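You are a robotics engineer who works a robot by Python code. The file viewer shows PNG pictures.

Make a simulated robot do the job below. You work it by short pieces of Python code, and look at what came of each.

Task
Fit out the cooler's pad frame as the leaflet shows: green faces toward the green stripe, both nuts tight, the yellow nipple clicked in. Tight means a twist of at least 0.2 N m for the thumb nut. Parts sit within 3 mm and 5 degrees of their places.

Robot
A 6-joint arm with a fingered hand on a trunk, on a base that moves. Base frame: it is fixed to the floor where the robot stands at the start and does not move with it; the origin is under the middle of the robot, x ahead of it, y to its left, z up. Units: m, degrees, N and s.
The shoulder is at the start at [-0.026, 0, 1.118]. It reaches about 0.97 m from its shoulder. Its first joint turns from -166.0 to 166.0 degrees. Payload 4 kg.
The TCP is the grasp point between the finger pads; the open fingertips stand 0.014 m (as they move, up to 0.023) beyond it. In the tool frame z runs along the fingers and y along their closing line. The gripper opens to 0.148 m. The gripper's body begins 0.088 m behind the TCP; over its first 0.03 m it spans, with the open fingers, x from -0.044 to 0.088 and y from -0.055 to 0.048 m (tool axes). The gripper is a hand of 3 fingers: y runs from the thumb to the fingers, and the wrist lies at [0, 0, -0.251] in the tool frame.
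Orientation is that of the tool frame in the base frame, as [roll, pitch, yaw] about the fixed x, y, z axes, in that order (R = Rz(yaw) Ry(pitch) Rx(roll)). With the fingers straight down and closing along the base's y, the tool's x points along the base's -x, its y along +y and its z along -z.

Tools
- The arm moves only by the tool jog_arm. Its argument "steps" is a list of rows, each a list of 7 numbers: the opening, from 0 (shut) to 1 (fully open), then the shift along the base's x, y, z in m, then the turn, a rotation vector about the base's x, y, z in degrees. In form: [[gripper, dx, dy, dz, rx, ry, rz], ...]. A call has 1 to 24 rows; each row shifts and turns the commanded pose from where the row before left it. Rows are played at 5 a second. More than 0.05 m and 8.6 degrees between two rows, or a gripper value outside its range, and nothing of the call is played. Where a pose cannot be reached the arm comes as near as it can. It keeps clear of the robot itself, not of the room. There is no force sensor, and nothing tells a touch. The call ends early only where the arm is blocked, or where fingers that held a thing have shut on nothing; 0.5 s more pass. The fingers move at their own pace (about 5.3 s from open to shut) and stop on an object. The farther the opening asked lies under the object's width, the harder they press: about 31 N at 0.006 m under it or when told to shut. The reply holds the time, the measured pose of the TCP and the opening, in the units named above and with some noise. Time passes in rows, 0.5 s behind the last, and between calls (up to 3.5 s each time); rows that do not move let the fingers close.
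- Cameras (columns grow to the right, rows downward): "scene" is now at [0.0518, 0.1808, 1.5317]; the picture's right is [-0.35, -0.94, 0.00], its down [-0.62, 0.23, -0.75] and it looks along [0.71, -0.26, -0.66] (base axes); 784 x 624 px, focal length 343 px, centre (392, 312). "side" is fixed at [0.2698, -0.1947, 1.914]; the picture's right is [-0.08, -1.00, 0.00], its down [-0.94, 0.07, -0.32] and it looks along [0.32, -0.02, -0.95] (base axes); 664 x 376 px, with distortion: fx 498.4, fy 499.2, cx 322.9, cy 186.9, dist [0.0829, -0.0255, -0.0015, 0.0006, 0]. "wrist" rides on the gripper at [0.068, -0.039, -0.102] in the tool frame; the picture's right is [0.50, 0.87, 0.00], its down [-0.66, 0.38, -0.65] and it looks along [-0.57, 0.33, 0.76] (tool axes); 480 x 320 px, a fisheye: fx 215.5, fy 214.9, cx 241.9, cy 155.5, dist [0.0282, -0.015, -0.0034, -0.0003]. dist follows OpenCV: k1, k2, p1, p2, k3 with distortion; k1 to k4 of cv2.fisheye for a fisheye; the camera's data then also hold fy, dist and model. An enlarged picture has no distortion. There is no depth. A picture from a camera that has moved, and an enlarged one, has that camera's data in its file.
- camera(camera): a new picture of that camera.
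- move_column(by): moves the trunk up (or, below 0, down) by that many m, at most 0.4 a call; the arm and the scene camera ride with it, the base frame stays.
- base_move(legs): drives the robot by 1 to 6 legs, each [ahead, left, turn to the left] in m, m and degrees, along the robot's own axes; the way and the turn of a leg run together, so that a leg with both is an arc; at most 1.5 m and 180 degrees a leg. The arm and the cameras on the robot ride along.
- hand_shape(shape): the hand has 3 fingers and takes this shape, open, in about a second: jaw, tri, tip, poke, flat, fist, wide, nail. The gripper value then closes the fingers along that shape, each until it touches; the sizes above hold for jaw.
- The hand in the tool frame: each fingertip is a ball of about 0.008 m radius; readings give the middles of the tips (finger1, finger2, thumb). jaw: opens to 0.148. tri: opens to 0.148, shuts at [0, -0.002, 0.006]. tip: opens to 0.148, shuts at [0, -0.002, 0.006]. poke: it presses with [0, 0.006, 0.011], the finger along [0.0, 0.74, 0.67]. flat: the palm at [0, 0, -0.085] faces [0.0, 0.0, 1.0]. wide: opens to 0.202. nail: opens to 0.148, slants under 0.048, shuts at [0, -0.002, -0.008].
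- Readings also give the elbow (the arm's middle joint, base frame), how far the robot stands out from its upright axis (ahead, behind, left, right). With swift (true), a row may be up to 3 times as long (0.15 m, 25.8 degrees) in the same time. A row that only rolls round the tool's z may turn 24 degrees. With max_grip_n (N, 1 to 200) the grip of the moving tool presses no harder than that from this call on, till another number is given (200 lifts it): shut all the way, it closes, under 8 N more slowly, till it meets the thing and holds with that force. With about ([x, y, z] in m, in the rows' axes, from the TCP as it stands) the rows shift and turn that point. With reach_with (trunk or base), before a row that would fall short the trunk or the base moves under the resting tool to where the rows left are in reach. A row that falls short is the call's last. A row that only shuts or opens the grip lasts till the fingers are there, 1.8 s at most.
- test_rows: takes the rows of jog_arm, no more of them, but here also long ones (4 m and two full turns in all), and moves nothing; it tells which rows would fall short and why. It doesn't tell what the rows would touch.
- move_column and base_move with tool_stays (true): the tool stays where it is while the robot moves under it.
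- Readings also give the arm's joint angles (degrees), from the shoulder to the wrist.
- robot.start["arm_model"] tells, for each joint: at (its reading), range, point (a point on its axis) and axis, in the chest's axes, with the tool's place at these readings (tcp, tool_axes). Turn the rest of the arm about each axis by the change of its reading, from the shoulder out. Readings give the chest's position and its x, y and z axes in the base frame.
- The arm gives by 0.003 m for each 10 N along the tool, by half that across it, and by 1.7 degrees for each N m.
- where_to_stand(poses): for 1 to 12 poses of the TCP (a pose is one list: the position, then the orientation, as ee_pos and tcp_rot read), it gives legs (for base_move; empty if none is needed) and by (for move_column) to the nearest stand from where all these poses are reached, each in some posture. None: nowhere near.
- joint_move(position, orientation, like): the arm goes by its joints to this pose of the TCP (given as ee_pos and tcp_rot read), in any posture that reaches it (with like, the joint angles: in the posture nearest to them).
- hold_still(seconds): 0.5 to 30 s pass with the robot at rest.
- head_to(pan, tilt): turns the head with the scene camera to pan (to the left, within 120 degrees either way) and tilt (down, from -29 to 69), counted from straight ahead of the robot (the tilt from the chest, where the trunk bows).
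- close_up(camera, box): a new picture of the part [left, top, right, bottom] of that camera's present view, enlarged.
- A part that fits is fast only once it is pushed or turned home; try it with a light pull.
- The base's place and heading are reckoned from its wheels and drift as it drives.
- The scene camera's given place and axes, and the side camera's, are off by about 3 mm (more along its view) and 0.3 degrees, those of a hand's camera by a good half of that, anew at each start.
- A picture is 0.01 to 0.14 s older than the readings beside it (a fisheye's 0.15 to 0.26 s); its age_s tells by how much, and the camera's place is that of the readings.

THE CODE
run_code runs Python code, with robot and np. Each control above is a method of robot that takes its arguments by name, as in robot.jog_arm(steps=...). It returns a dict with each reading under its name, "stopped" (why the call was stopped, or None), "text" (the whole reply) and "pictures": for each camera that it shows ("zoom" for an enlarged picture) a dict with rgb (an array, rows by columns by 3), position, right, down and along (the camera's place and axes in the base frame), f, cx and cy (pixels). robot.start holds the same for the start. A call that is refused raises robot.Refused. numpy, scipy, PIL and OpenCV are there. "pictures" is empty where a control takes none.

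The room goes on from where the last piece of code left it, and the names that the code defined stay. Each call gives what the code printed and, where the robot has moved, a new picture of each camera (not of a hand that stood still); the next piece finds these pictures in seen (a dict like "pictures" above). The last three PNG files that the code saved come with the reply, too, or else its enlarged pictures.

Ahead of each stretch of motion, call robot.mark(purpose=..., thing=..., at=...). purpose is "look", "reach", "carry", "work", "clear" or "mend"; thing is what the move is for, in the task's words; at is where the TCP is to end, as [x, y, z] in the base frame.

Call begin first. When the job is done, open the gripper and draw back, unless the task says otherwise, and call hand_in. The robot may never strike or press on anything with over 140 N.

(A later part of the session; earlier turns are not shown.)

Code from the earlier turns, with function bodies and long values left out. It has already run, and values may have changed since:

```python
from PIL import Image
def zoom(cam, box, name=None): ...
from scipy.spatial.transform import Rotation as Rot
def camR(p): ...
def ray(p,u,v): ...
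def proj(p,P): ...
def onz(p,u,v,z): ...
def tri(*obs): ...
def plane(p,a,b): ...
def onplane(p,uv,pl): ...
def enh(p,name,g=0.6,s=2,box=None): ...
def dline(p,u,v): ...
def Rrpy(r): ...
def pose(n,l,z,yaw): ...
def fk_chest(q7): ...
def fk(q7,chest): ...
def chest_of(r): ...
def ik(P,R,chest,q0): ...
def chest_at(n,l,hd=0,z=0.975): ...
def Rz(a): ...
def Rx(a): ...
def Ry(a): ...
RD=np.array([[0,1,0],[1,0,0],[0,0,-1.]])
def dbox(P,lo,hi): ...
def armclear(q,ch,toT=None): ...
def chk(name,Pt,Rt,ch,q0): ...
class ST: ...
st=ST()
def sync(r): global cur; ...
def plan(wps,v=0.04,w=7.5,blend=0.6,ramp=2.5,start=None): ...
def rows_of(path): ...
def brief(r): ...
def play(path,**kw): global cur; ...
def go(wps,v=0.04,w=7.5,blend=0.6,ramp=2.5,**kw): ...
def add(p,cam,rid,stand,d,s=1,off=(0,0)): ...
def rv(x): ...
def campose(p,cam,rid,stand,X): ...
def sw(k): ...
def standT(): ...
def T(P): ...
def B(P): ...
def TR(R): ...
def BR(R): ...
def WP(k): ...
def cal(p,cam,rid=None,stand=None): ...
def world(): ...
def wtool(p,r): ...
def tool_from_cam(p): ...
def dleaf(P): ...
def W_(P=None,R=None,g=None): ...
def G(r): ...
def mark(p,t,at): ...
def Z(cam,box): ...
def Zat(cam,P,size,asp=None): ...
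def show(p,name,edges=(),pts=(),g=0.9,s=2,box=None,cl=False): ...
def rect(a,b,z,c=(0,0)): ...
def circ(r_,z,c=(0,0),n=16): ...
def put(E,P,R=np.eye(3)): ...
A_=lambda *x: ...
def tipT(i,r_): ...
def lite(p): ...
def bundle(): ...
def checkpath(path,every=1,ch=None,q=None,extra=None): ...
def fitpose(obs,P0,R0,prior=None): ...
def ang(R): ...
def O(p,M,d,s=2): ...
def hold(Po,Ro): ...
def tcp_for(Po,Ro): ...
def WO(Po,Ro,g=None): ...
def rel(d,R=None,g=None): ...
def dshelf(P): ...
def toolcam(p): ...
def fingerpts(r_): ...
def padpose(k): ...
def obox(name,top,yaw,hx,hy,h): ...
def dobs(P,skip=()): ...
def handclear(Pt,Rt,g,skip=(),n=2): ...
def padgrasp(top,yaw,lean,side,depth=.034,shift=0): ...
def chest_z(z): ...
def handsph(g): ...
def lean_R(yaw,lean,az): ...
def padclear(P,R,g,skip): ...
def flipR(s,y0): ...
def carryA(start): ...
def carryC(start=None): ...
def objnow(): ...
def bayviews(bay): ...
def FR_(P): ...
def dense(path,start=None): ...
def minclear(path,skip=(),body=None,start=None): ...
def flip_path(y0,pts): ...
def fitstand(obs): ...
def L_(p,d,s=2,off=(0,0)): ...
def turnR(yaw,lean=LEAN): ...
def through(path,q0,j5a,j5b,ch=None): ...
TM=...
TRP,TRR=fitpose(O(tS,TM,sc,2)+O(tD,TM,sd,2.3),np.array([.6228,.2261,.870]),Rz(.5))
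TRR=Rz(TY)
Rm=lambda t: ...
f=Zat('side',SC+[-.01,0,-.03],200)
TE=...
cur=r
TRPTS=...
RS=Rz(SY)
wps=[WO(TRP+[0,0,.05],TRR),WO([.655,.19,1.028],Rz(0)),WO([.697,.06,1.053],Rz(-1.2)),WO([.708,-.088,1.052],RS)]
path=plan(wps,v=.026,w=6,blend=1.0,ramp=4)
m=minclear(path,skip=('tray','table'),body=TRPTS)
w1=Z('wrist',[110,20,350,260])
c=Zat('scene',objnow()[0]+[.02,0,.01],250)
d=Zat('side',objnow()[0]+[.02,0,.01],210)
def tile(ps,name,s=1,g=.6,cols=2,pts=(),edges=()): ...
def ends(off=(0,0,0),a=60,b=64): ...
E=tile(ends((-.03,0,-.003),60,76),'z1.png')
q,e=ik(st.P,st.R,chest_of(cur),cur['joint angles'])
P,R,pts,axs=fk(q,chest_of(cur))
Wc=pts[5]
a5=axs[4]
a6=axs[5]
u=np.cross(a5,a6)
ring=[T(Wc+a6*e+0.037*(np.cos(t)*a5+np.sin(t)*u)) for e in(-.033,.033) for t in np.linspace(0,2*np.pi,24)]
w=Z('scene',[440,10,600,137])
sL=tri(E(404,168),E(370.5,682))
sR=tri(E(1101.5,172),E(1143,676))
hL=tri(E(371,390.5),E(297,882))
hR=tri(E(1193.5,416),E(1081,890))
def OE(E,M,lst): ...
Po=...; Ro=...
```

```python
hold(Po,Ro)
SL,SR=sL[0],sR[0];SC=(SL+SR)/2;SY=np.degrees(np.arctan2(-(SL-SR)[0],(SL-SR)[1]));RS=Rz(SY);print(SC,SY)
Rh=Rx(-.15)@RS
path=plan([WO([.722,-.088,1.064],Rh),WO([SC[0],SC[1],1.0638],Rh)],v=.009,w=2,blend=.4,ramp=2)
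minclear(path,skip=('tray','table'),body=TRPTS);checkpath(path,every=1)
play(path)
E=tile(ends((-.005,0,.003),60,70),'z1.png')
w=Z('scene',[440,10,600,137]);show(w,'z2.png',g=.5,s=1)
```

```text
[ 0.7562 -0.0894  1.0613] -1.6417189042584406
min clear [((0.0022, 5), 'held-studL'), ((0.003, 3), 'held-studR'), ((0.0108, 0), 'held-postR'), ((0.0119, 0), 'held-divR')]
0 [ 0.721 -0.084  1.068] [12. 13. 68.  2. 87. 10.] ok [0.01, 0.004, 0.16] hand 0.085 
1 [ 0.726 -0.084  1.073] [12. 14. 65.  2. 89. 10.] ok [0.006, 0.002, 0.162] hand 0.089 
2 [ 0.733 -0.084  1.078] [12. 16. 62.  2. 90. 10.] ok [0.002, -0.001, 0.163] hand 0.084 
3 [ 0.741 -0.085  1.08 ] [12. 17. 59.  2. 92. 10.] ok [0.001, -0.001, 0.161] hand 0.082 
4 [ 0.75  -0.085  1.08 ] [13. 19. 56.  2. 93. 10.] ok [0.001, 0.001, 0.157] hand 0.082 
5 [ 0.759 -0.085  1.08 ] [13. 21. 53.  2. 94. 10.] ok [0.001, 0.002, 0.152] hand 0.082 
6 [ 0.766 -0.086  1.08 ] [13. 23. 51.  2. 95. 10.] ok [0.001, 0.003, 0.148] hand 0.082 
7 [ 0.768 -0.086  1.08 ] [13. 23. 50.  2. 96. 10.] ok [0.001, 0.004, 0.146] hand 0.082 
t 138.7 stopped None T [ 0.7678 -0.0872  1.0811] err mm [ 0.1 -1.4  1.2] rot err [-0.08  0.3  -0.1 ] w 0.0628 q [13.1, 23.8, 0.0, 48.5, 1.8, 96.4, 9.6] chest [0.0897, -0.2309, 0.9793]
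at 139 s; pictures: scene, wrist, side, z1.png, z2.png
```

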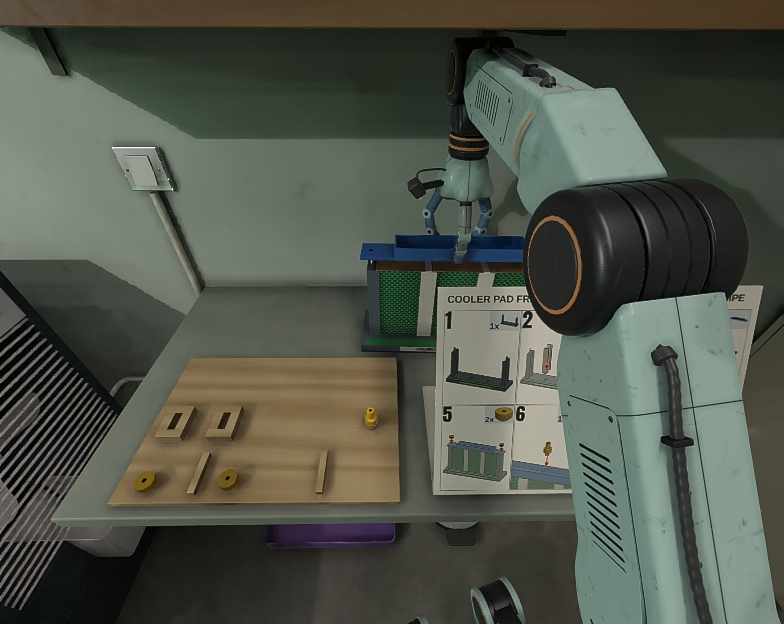

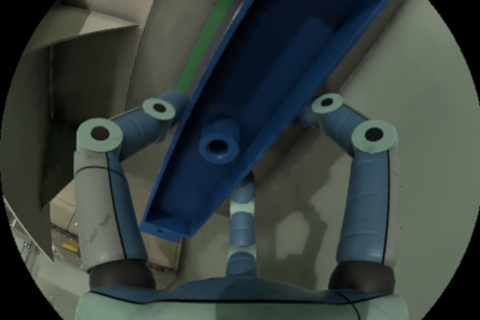

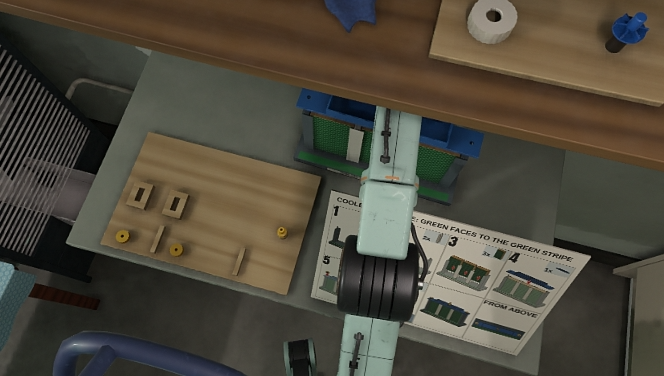

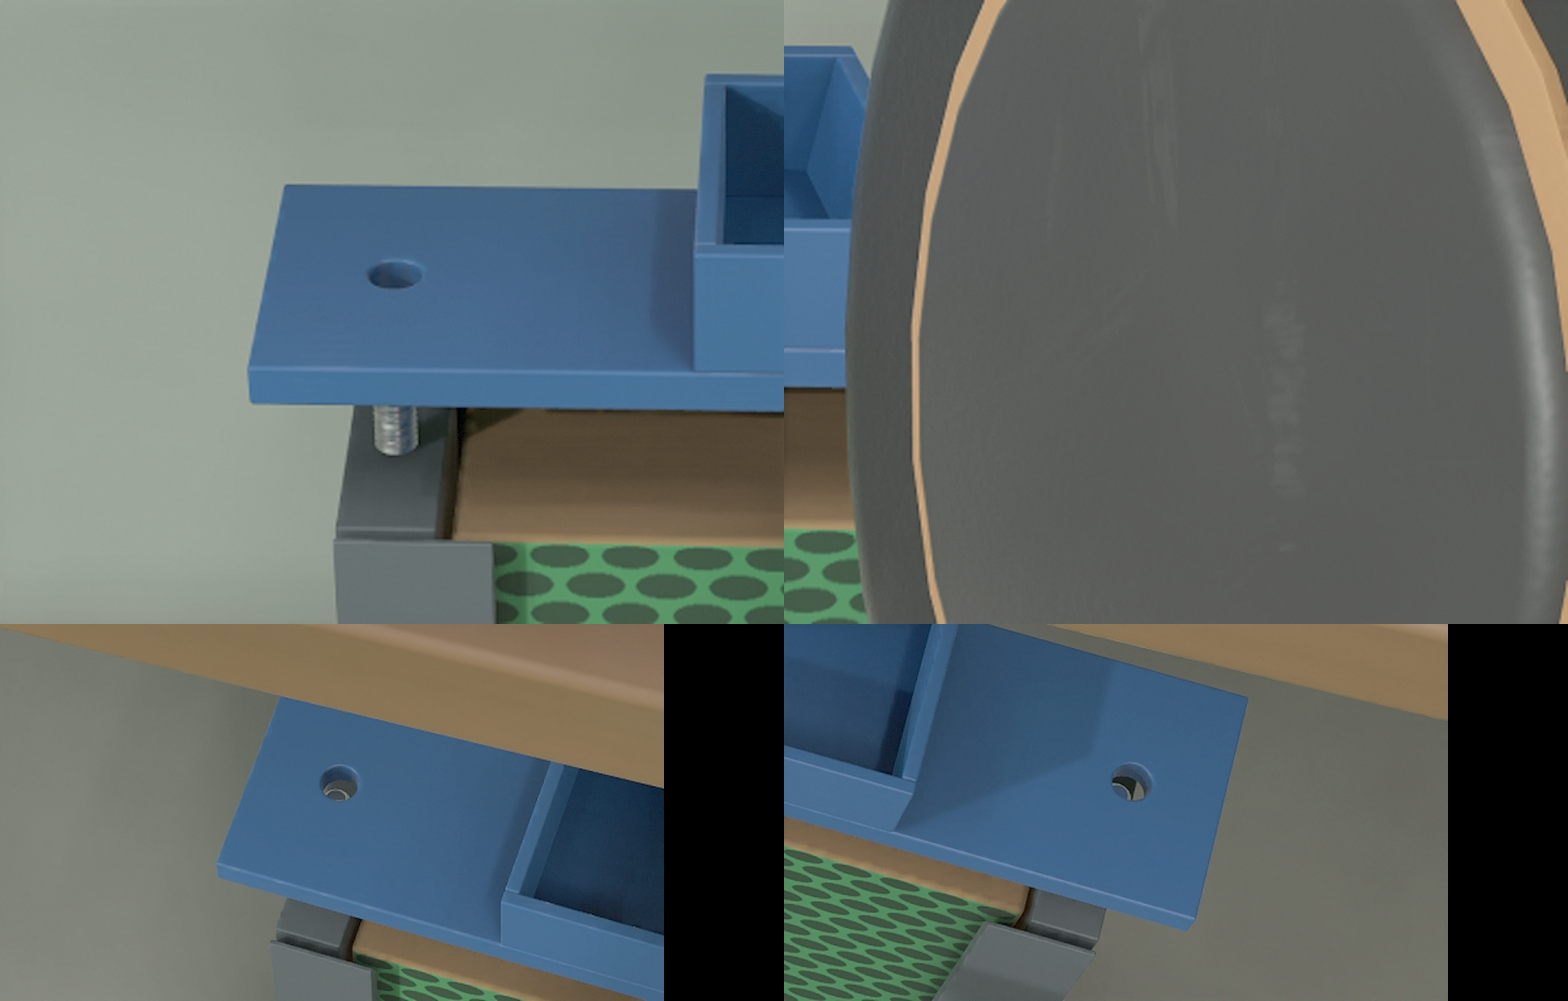

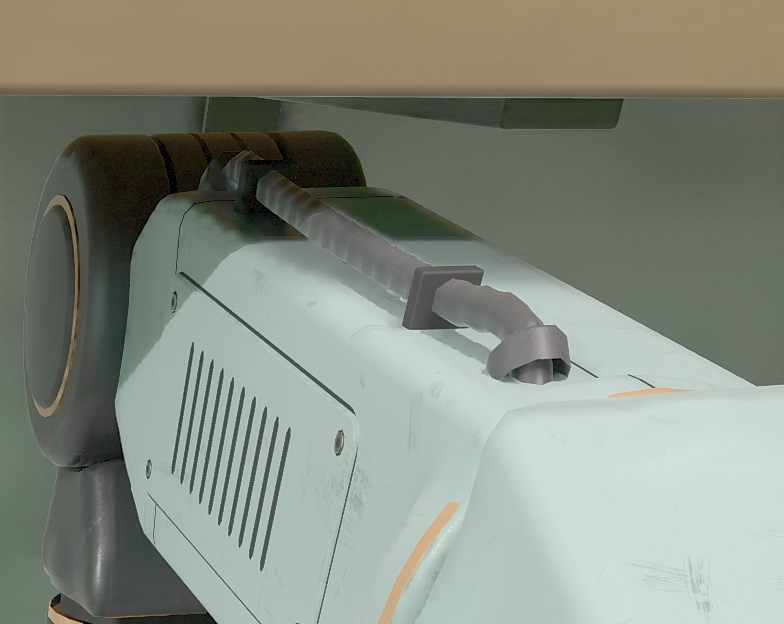

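```python
hL=tri(E(395.5,274),E(339,782.5));print(hL,hL[0]-SL)
Po,Ro=fitpose(OE(E,TM,[('hL',395.5,274),('hL',339,782.5),('hR',1132,781.5),('pFL',285,184),('pNL',247.5,367),('pNL',217,863),('pFR',1248,698),('pNR',1196,919),('wFL',706,74),('wNL',695,253),('wFR',851,46),('wNR',914,791),('wNL',504,900)]),*objnow())
print(Po,objnow()[0],Rot.from_matrix(Ro@RS.T).as_rotvec(degrees=True))
print((Po+Ro@[0,.1567,0]-SL)*1000,(Po+Ro@[0,-.1567,0]-SR)*1000)
```

```text
(array([0.7613, 0.0665, 1.067 ]), [0.2, 0.2]) [ 0.0005 -0.0007  0.0056]
res mm [0.3 0.2 0.4 0.1 0.2 0.2 0.1 0.2 0.1 0.1 0.2 0.3 0.2]
[ 0.7559 -0.0902  1.0633] [ 0.7562 -0.0894  1.0638] [-0.5047  0.6362 -0.3538]
[ 0.6157 -0.8136  0.4254] [-1.3051 -0.8222  3.6795]
at 139 s; pictures: none, as the robot has not moved
```

```python
hold(Po,Ro)
go([WO([SC[0],SC[1],1.0628],RS),WO([SC[0],SC[1],1.055],RS)],v=.0025,w=.7,blend=.2,ramp=1)
E=tile(ends((-.005,0,-.003),60,70),'z1.png')
```

```text
t 140.3 stopped None T [ 0.768  -0.0863  1.0727] err mm [ 0.2 -1.3  1. ] rot err [-0.11  0.32 -0.04] w 0.0631 q [13.1, 22.7, 0.0, 51.6, 2.3, 93.7, 9.0] chest [0.0897, -0.2309, 0.9793]
at 140 s; pictures: scene, wrist, side, z1.png
```

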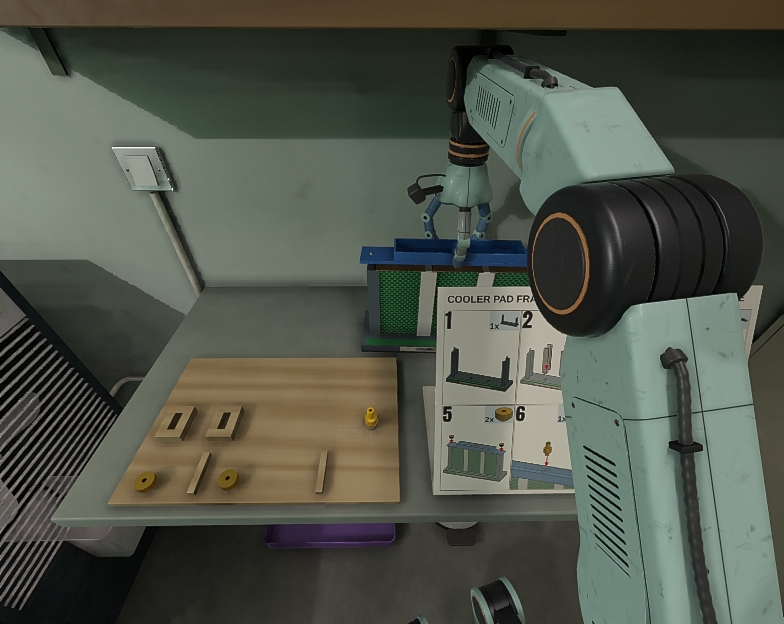

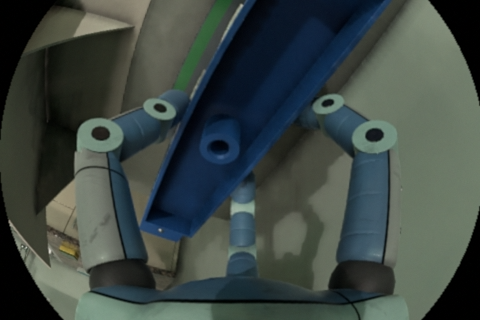

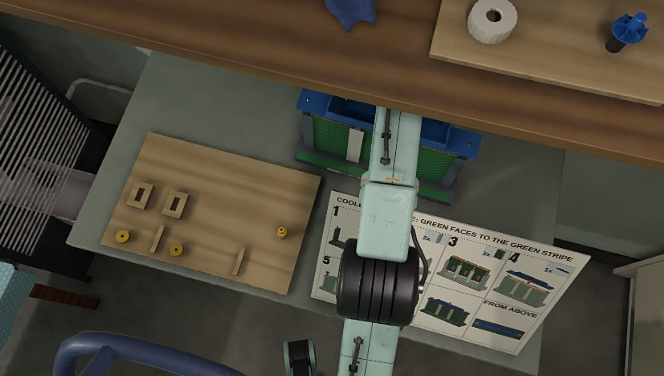

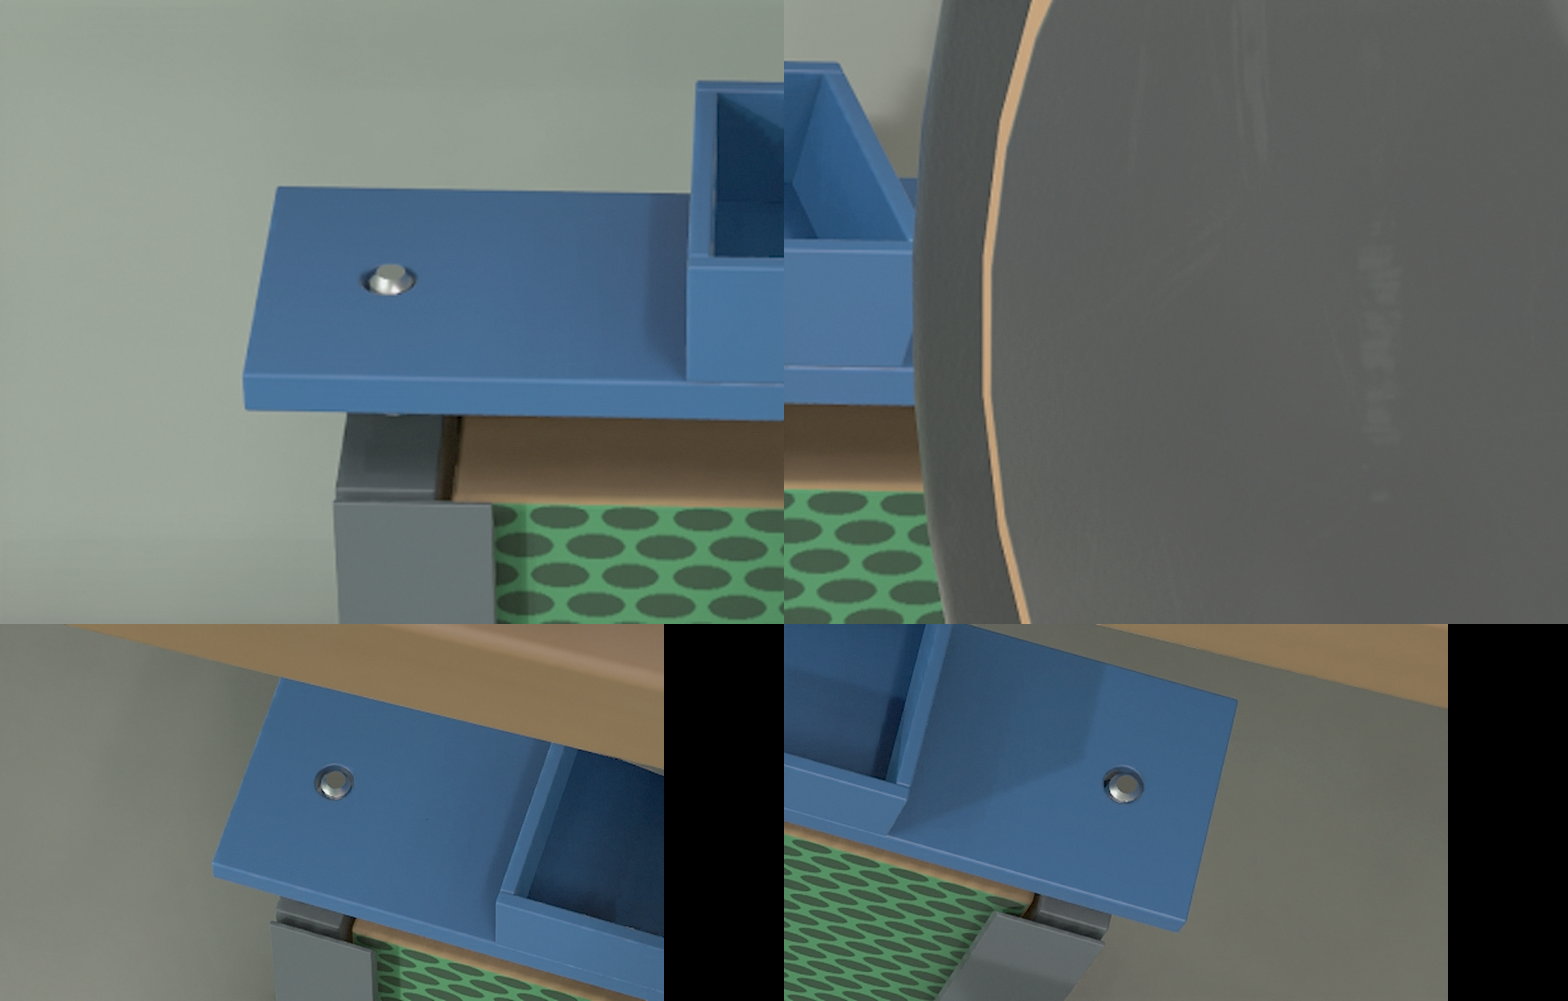

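```python
go([WO([SC[0],SC[1]-.0002,1.038],RS)],v=.005,ramp=1.5)
E=tile(ends((-.005,0,-.015),60,70),'z1.png')
uS=[Zat('scene',WP(k),60) for k in('nut1','nut2')];uD=[Zat('side',WP(k),64) for k in('nut1','nut2')]
EN=tile(uS+uD,'z2.png',g=.7)
```

```text
t 141.8 stopped None T [ 0.7676 -0.085   1.0552] err mm [-0.3  0.2  0.5] rot err [-0.11  0.32 -0.04] w 0.0633 q [13.0, 22.2, 0.0, 55.2, 2.2, 90.7, 9.0] chest [0.0894, -0.2308, 0.9793]
at 142 s; pictures: scene, wrist, side, z1.png, z2.png
```

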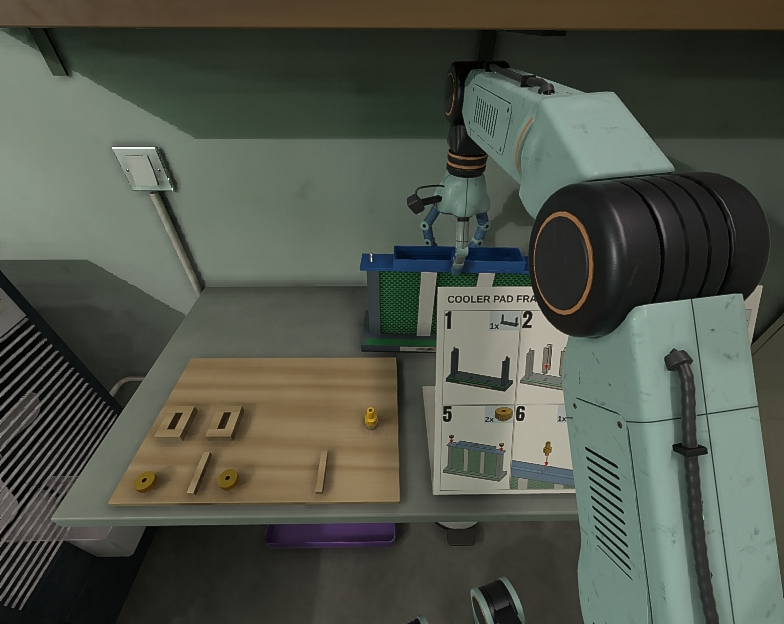

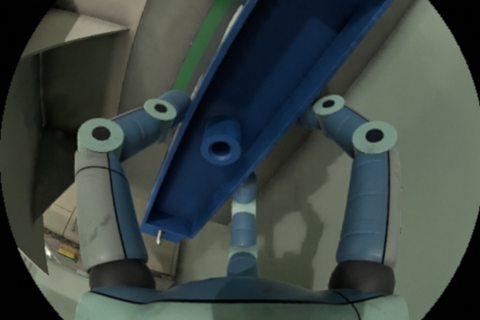

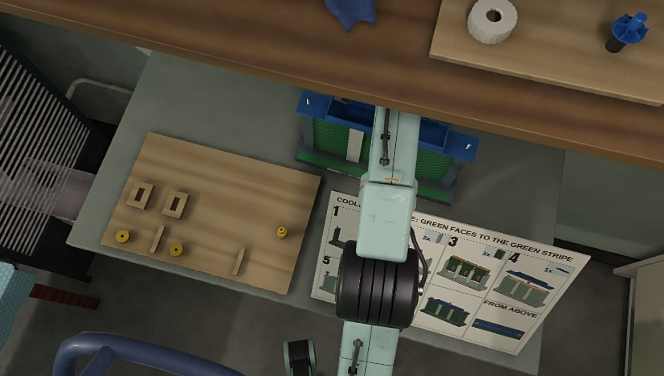

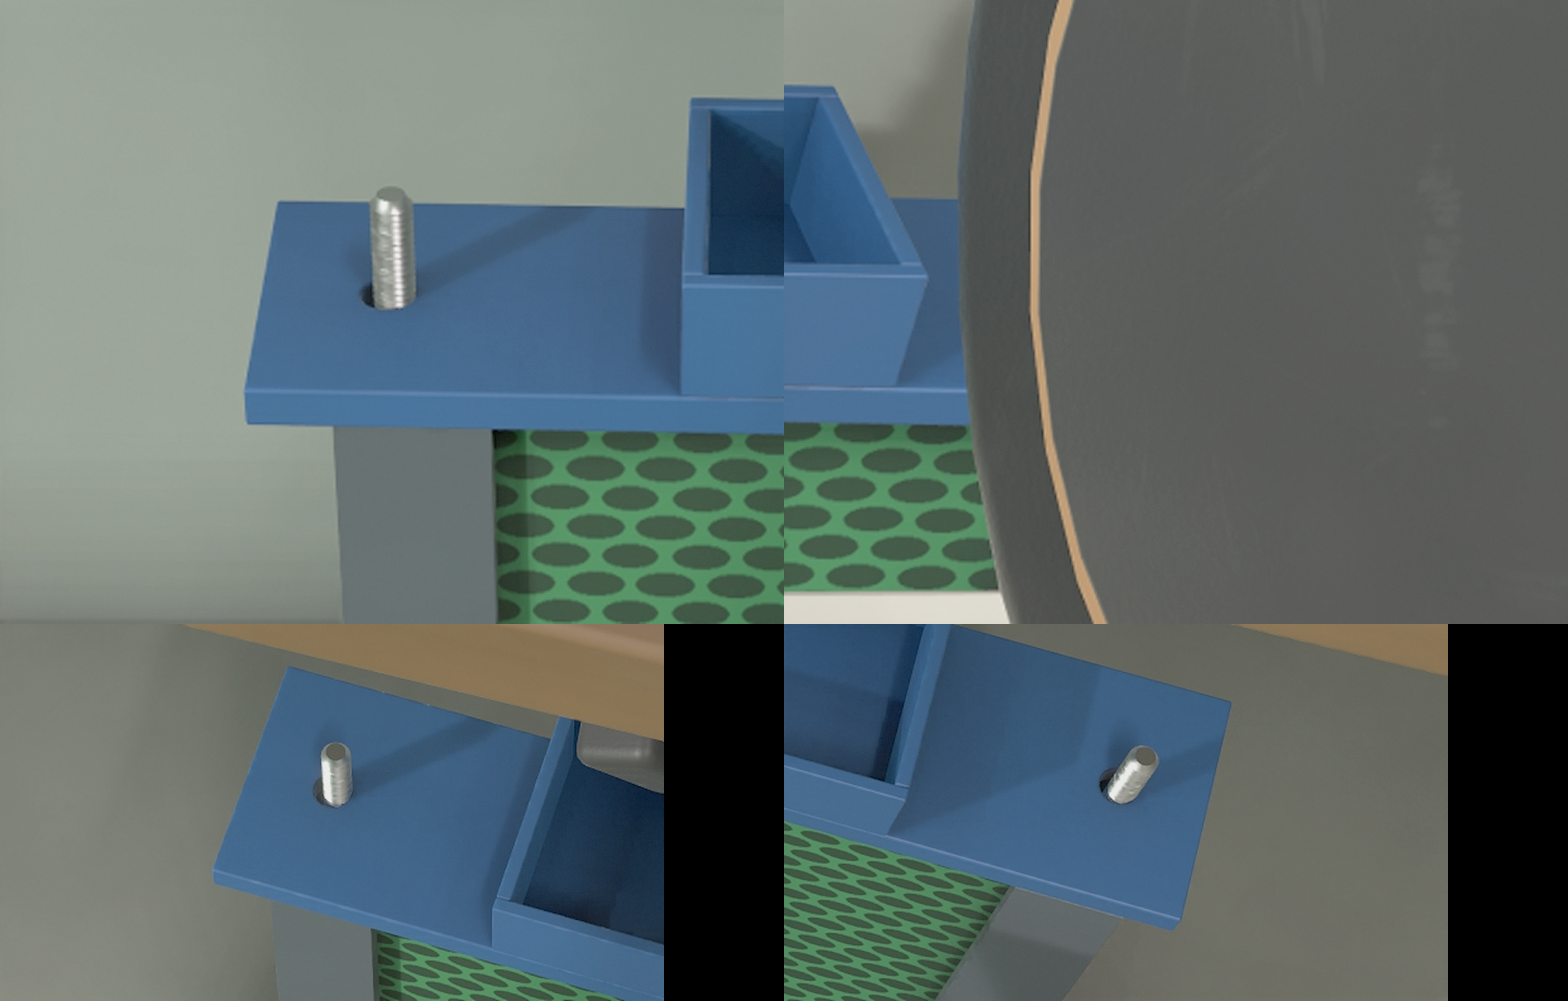

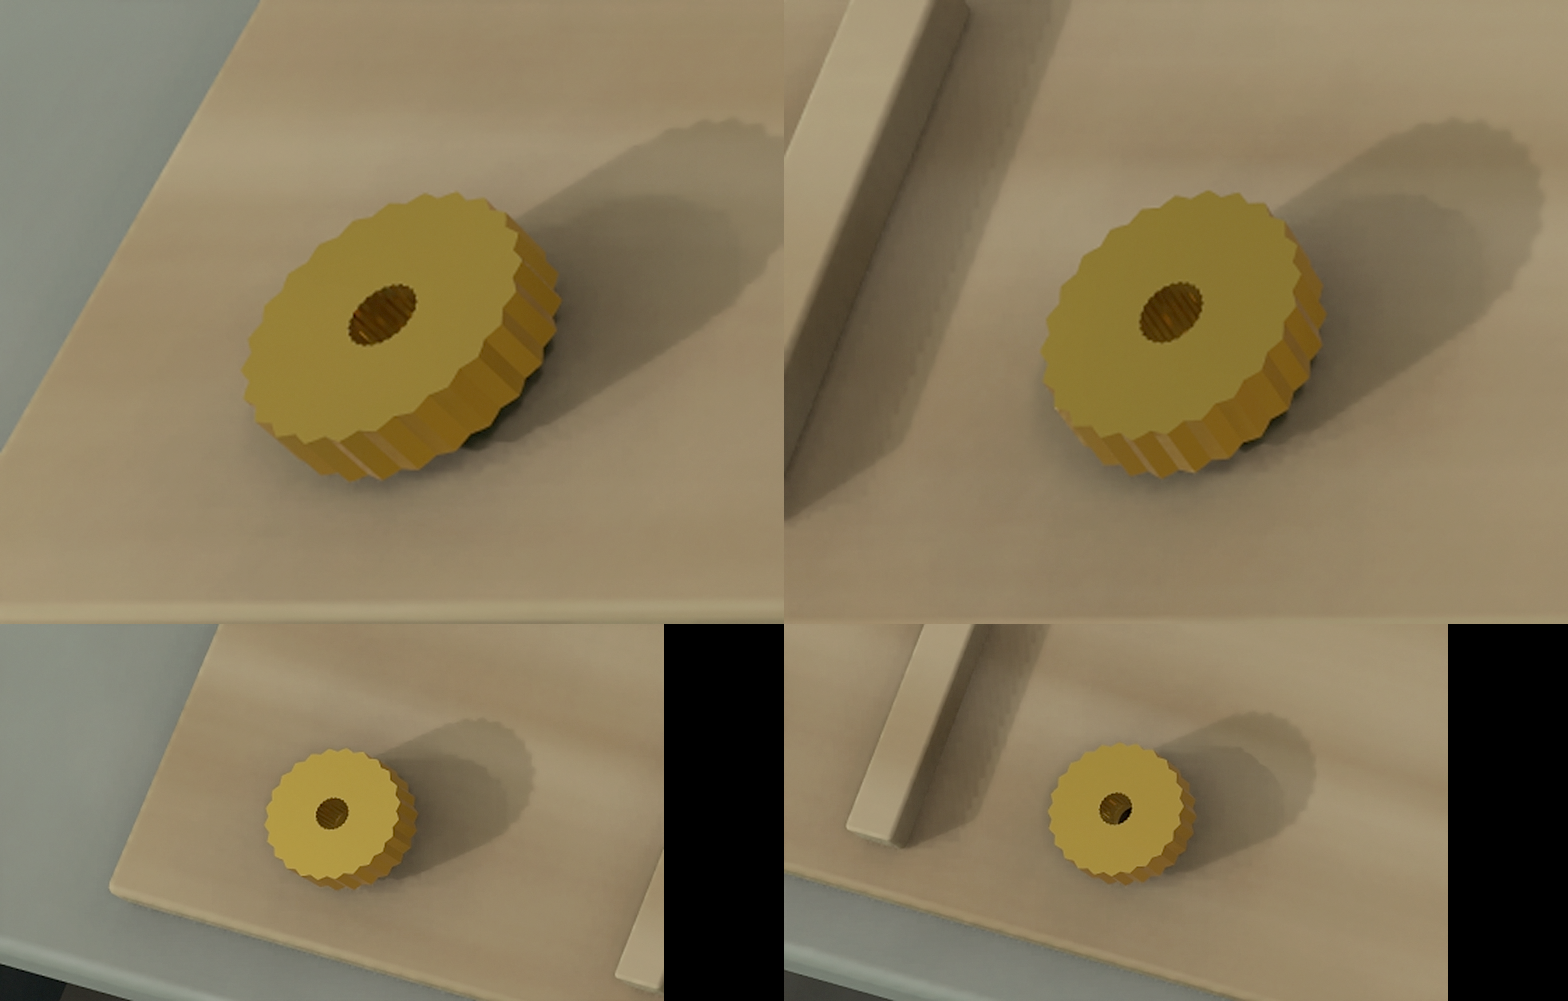

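```python
Po,Ro=fitpose(OE(E,TM,[('pFL',278,201),('pNL',245,391),('pFL',289,667),('pNL',214,870),('pFR',1232,703),('pNR',1183,920),('wFL',691,97),('wNL',682,283),('wFR',834,86),('wNR',928,276),('wNR',908,796),('wNL',494,906)]),*objnow())
print(Po,objnow()[0],Rot.from_matrix(Ro@RS.T).as_rotvec(degrees=True))
print(tri(E(391,193),E(336,751)),tri(E(391,193),E(336,751))[0]-SL, onz(*E(1145,753),SR[2])-SR)
N1=tri(EN(382,315),EN(332,813.5));N2=tri(EN(1171,312),EN(1115.5,808.5));print(N1,N2);N1=N1[0];N2=N2[0]
for uv in[(1208,190),(1041,352),(1297,265),(1133,436)]: print(np.linalg.norm(onz(*EN(*uv),N2[2])-N2))
for uv in[(1139,320),(1203,303)]: print('hole',np.linalg.norm(onz(*EN(*uv),N2[2])-N2))
a=onz(*EN(1133,436),N2[2]);o,d=ray(*EN(1161,479));t=np.linalg.lstsq(np.c_[d,[0,0,1]],a-o,rcond=None)[0];print('knurl height',t[1])
print([onz(*EN(*uv),.878).round(4) for uv in[(846,828),(892,840)]])
st_=Zat('scene',SL+[0,0,-.008],57);show(st_,'z1.png',g=1,s=5,box=(330,220,450,400))
```

```text
res mm [0.2 0.4 0.1 0.1 0.2 0.3 0.2 0.2 0.2 0.5 0.6 0.4]
[ 0.756  -0.0885  1.0404] [ 0.7562 -0.0896  1.038 ] [0.0312 0.332  0.138 ]
(array([0.7605, 0.0672, 1.0618]), [0.1, 0.1]) [-0.0003 -0.0001  0.0003] [0.0005 0.0003 0.    ]
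(array([0.4362, 0.3811, 0.8835]), [0.1, 0.1]) (array([0.4394, 0.2638, 0.8835]), [0.0, 0.0])
0.013467225837241846
0.01331627400742559
0.013191459552559327
0.01312182731937897
hole 0.0032761769844209176
hole 0.003358398626049014
knurl height 0.010577061812770749
[array([0.4216, 0.3161, 0.878 ]), array([0.4218, 0.3064, 0.878 ])]
at 142 s; pictures: z1.png
```

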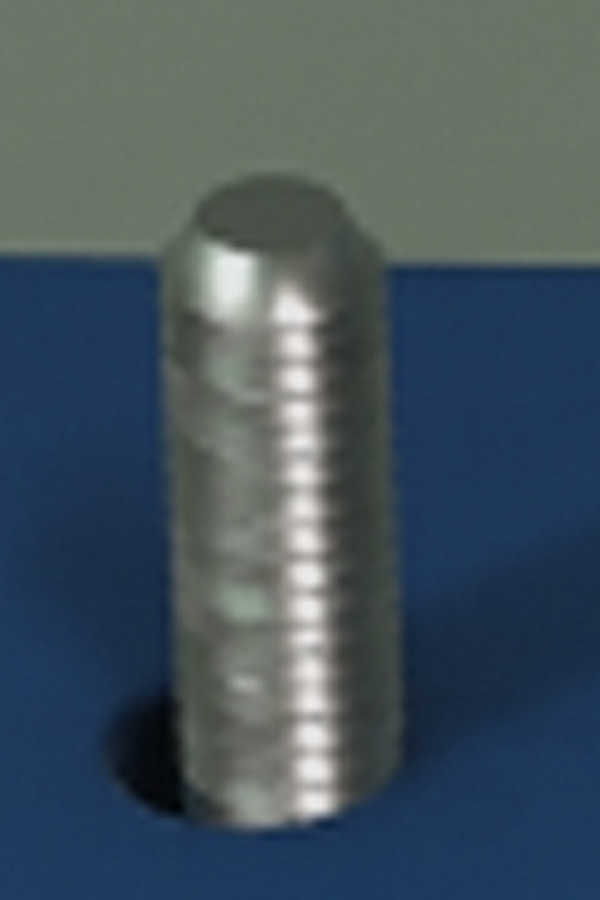

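```python
def zon(pu,P):
    o,d=ray(*pu);t=np.linalg.lstsq(np.c_[d,[0,0,-1]],np.array([P[0],P[1],0])-o,rcond=None)[0];return t[1]
print('post tops',zon((f,190/2.3,215/2.3),SL),zon((f,1397/2.3,558/2.3),SR))
TP0=Po.copy()
obox('trW',TP0+[0,0,.023],SY,.0246,.1145,.023);obox('trP',TP0+[0,0,.005],SY,.0246,.1743,.005);obox('boss',TP0+[0,0,.025],SY,.011,.011,.02)
obox('bar1',np.array([.452,.311,.879]),0,.032,.005,.009);obox('hold1',np.array([.531,.302,.885]),0,.032,.021,.015);obox('hold2',np.array([.531,.382,.885]),0,.032,.021,.015)
P0=T(st.P);R0=TR(st.R);start=(st.P,st.R,G(.05))
YN=140
GN2=np.array([N2[0],N2[1],.885])
wps=[W_([.7692,-.035,1.077],Rz(SY)@RD,G(.05)),W_([.764,.04,1.082],Rz(SY)@RD,G(.05)),W_([.70,.115,1.079],Rz(22)@RD,G(.045)),W_([.54,.215,.995],Rz(90)@RD,G(.033)),W_(GN2+[.004,-.002,.055],Rz(YN-3)@RD,G(.028)),W_(GN2+[0,0,.03],Rz(YN)@RD,G(.028))]
path=plan(wps,v=.034,w=8.3,blend=.5,ramp=3,start=start);print(len(path))
minclear(path,start=start);checkpath(path,extra=lambda P,R,g:handclear(P,R,g))
```

```text
post tops 1.0394502444317062 1.0388890862871667
25
min clear [((0.0036, 6), 'trW'), ((0.0049, 0), 'trP'), ((0.0065, 7), 'studL'), ((0.0088, 0), 'divL')]
0 [ 0.768 -0.08   1.057] [12. 22. 55.  2. 90. 10.] ok [0.024, 0.021, 0.14] hand 0.105 trW/f00:4 trP/f00:6
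1 [ 0.768 -0.064  1.064] [11. 23. 52.  2. 92. 11.] ok [0.019, 0.017, 0.14] hand 0.101 trW/f00:4 trP/f00:9
2 [ 0.769 -0.039  1.074] [ 8. 25. 47.  2. 96. 14.] ok [0.014, 0.01, 0.137] hand 0.091 trW/f00:4 trP/f00:17
3 [ 0.767 -0.007  1.079] [ 5. 27. 42.  1. 99. 18.] ok [0.009, 0.008, 0.131] hand 0.086 trW/f10:5 trP/f00:21
4 [0.764 0.026 1.081] [  1.  30.  37.   0. 101.  20.] ok [0.006, 0.009, 0.123] hand 0.084 trW/f10:5 studL/f00:21
5 [0.751 0.054 1.081] [ -2.  29.  38.  -1. 101.  19.] ok [0.006, 0.008, 0.127] hand 0.084 trW/f10:4 trP/f10:22
6 [0.73 0.08 1.08] [-6. 26. 43. -1. 98. 15.] ok [0.007, 0.006, 0.138] hand 0.085 trW/f10:13 studL/f10:16
7 [0.709 0.104 1.079] [-9. 24. 48. -2. 96. 10.] ok [0.009, 0.005, 0.146] hand 0.086 studL/f10:11 trP/f10:19
8 [0.689 0.122 1.073] [-12.  22.  53.  -3.  94.   5.] ok [0.015, 0.008, 0.153] hand 0.092 trP/f10:18 studL/f11:30
9 [0.67  0.134 1.063] [-15.  20.  59.  -3.  90.  -0.] ok [0.024, 0.014, 0.157] hand 0.102 trP/f10:32 postL/f10:45
10 [0.651 0.146 1.053] [-17.  18.  63.  -3.  87.  -6.] ok [0.031, 0.025, 0.16] hand 0.112 trP/f11:49 postL/f11:62
11 [0.632 0.157 1.043] [-19.  16.  68.  -4.  85. -11.] ok [0.039, 0.04, 0.163] hand 0.122 trP/f11:73 postL/f11:84
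12 [0.613 0.169 1.033] [-22.  15.  72.  -4.  82. -17.] ok [0.049, 0.057, 0.167] hand 0.132 trP/f11:98 shelf/j6:102
13 [0.594 0.181 1.023] [-24.  14.  75.  -5.  80. -22.] ok [0.06, 0.075, 0.172] hand 0.142 shelf/j6:112 nipple/f20:115
14 [0.575 0.193 1.013] [-27.  13.  78.  -5.  78. -27.] ok [0.073, 0.093, 0.177] hand 0.154 nipple/f20:113 shelf/j6:125
15 [0.556 0.205 1.004] [-29.  13.  81.  -6.  76. -33.] ok [0.086, 0.111, 0.184] hand 0.168 nipple/f20:113 hold1/f00:118
16 [0.538 0.216 0.994] [-32.  13.  83.  -6.  74. -38.] ok [0.1, 0.129, 0.191] hand 0.183 hold1/f10:106 tray/f00:110
17 [0.521 0.224 0.984] [-34.  12.  85.  -7.  73. -43.] ok [0.115, 0.146, 0.197] hand 0.19 hold1/f10:92 tray/f00:100
18 [0.505 0.232 0.975] [-36.  12.  87.  -7.  71. -49.] ok [0.131, 0.162, 0.203] hand 0.19 hold1/f10:80 tray/f00:91
19 [0.488 0.24  0.965] [-38.  12.  89.  -8.  69. -55.] ok [0.147, 0.179, 0.21] hand 0.191 hold1/f10:68 tray/f00:81
20 [0.472 0.248 0.956] [-40.  13.  91.  -8.  68. -60.] ok [0.164, 0.196, 0.218] hand 0.192 hold1/f10:59 bar1/f10:70
21 [0.455 0.256 0.946] [-42.  13.  92.  -9.  66. -66.] ok [0.181, 0.212, 0.225] hand 0.195 hold1/f10:57 bar1/f10:57
22 [0.444 0.261 0.933] [-44.  14.  94.  -9.  64. -70.] ok [0.199, 0.227, 0.229] hand 0.195 bar1/f10:43 tray/f00:49
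23 [0.44  0.263 0.92 ] [-44.  15.  95.  -9.  62. -72.] ok [0.209, 0.236, 0.228] hand 0.194 bar1/f10:30 tray/f00:36
24 [0.439 0.264 0.915] [-44.  15.  95.  -9.  61. -72.] ok [0.211, 0.239, 0.228] hand 0.193 bar1/f10:25 tray/f00:31
at 142 s; pictures: none, as the robot has not moved
```

```python
wps[1]=W_([.765,.05,1.082],Rz(SY)@RD,G(.05));wps[2]=W_([.70,.122,1.079],Rz(22)@RD,G(.045))
path=plan(wps,v=.036,w=8.5,blend=.5,ramp=2.6,start=start);print(len(path))
assert minclear(path,start=start)>.003 and len(path)<=24
mark('clear','blue trough',P0)
play([start])
t=robot.test_rows(steps=rows_of(path));print(t['text']);assert 'every row' in t['text']
mark('reach','thumb nut',GN2)
play(path)
w=Z('wrist',[170,50,310,190]);show(w,'z1.png',pts=[N2,T(st.P)+[0,0,-.0315]],g=.6,s=2)
c=Zat('scene',N2+[0,0,.015],80);show(c,'z2.png',pts=[N2]+[T(st.P)+TR(st.R)@tipT(i,.028) for i in range(3)],g=.6,s=1.3)
E=tile([Zat('side',S_+[-.005,0,-.015],70) for S_ in(SL,SR)],'z3.png',edges=put(TE,TP0,RS))
```

```text
24
min clear [((0.0037, 5), 'trW'), ((0.0049, 0), 'trP'), ((0.0055, 7), 'studL'), ((0.0089, 0), 'divL')]
t 142.8 stopped None T [ 0.7678 -0.084   1.0561] err mm [-0.1  1.2  1.4] rot err [-0.11  0.32 -0.04] w 0.0834 q [13.0, 22.1, 0.0, 55.5, 2.2, 90.5, 9.0] chest [0.0896, -0.2309, 0.9793]
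every row is in reach
fingertips at the last pose, as now bent (base frame): [[0.456, 0.096, 0.911], [0.529, 0.138, 0.91], [0.53, 0.051, 0.91]]
t 148.0 stopped None T [0.4392 0.264  0.916 ] err mm [-0.2  0.2  1. ] rot err [ 0.11 -0.49  0.07] w 0.0389 q [-44.1, 14.5, 0.0, 95.9, -9.9, 61.0, -71.6] chest [0.0896, -0.2308, 0.9793]
at 148 s; pictures: scene, wrist, side, z1.png, z2.png, z3.png
```

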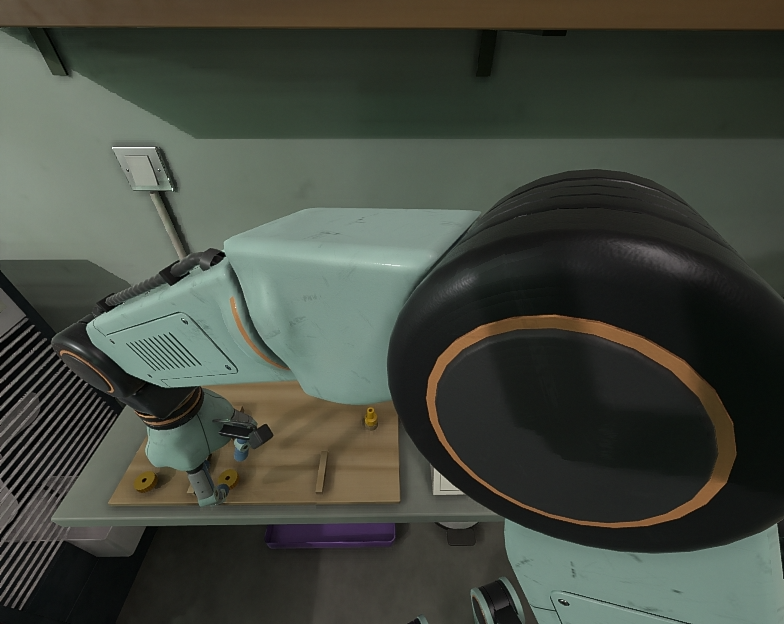

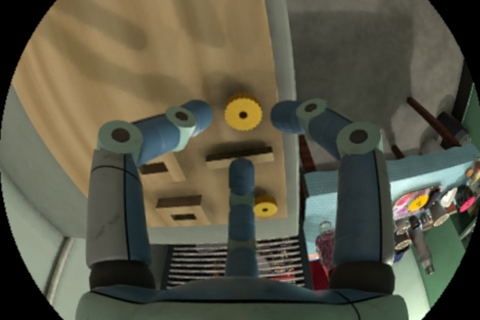

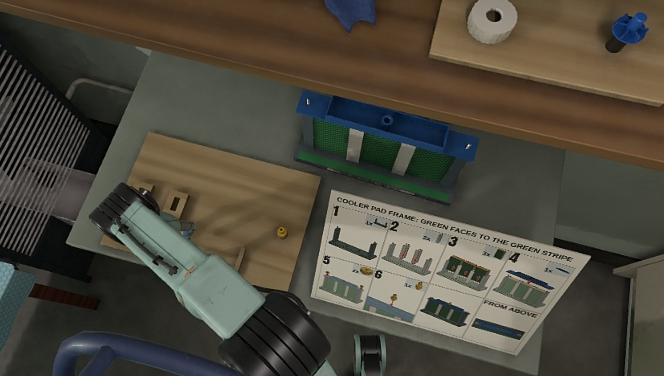

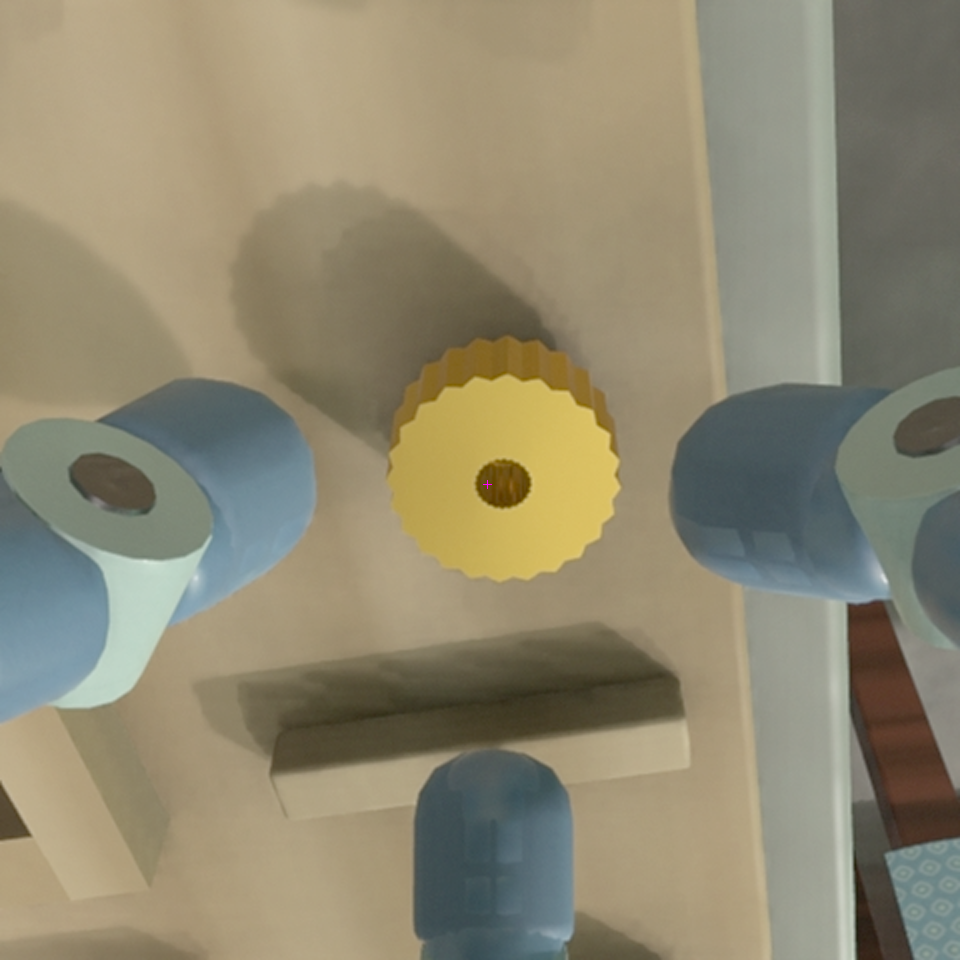

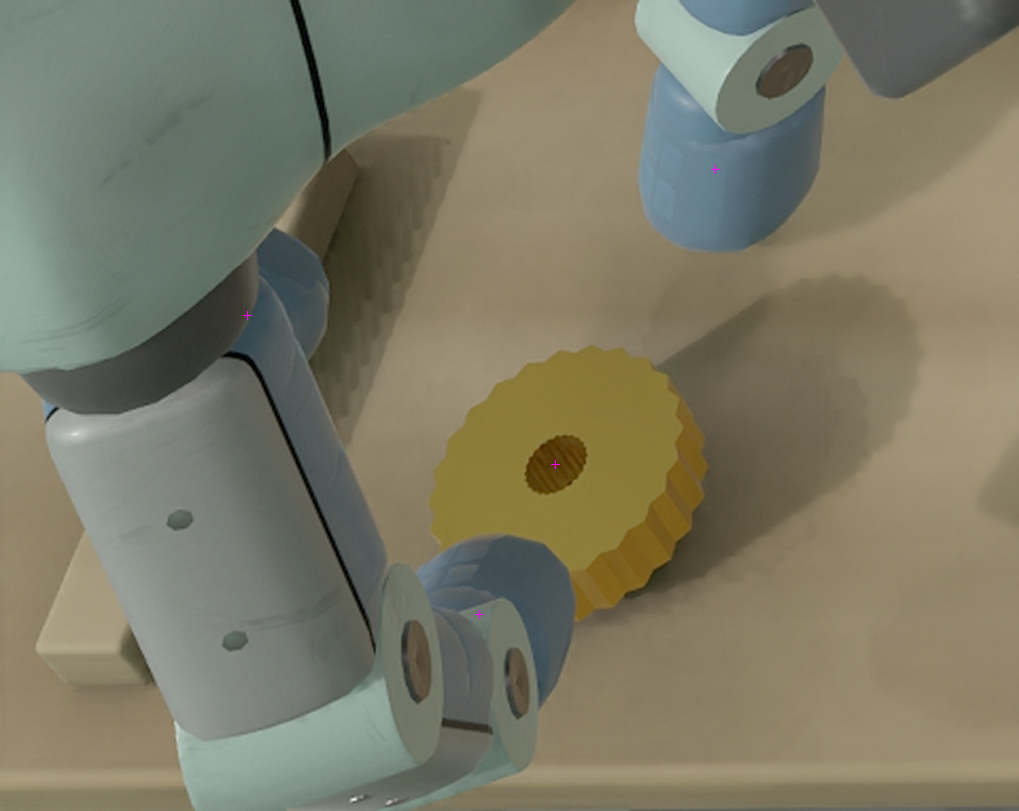

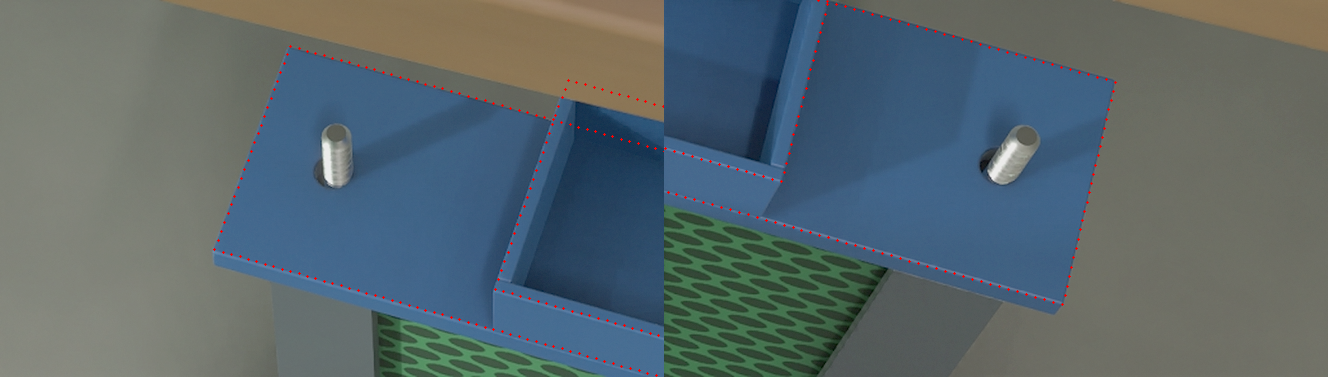

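```python
tc=toolcam(w);o,d=ray(tc,503.5/2,483.5/2);zt=T(st.P)[2]+.001-N2[2];pt=o+d*(zt-o[2])/d[2];print('nut in tool',pt)
dxy=(TR(st.R)@[pt[0],pt[1],0]);print(dxy);assert np.linalg.norm(dxy)<.003
go([W_(GN2+dxy*.8+[0,0,-.0007],None,G(.0255))],v=.01,ramp=1.5)
play([(st.P,st.R,G(.0172))]*2,max_grip_n=14)
print(np.array(cur['fingertips']))
wN=Z('wrist',[170,80,310,220]);show(wN,'z1.png',pts=[N2],g=.6,s=2)
c=Zat('scene',N2+[0,0,.0],80);show(c,'z2.png',pts=[N2]+[T(st.P)+TR(st.R)@np.array(t) for t in cur['fingertips']],g=.6,s=1.3)
```

```text
nut in tool [0.0002 0.0015 0.0325]
[-0.0013  0.0008  0.    ]
t 149.2 stopped None T [0.439  0.2652 0.8837] err mm [ 0.6  0.7 -0.6] rot err [ 0.11 -0.49 -0.03] w 0.0355 q [-43.6, 16.6, 0.0, 98.1, -10.2, 56.8, -71.2] chest [0.0895, -0.2309, 0.9793]
t 150.6 stopped None T [0.4386 0.2641 0.8846] err mm [ 0.3 -0.4  0.3] rot err [ 0.11 -0.49 -0.03] w 0.0237 q [-43.6, 16.6, 0.0, 98.2, -10.3, 56.7, -71.2] chest [0.0896, -0.2309, 0.9793]
[[ 0.0161  0.01    0.0056]
 [-0.016   0.0088  0.0048]
 [-0.0007 -0.0188  0.0048]]
at 151 s; pictures: scene, wrist, side, z1.png, z2.png
```

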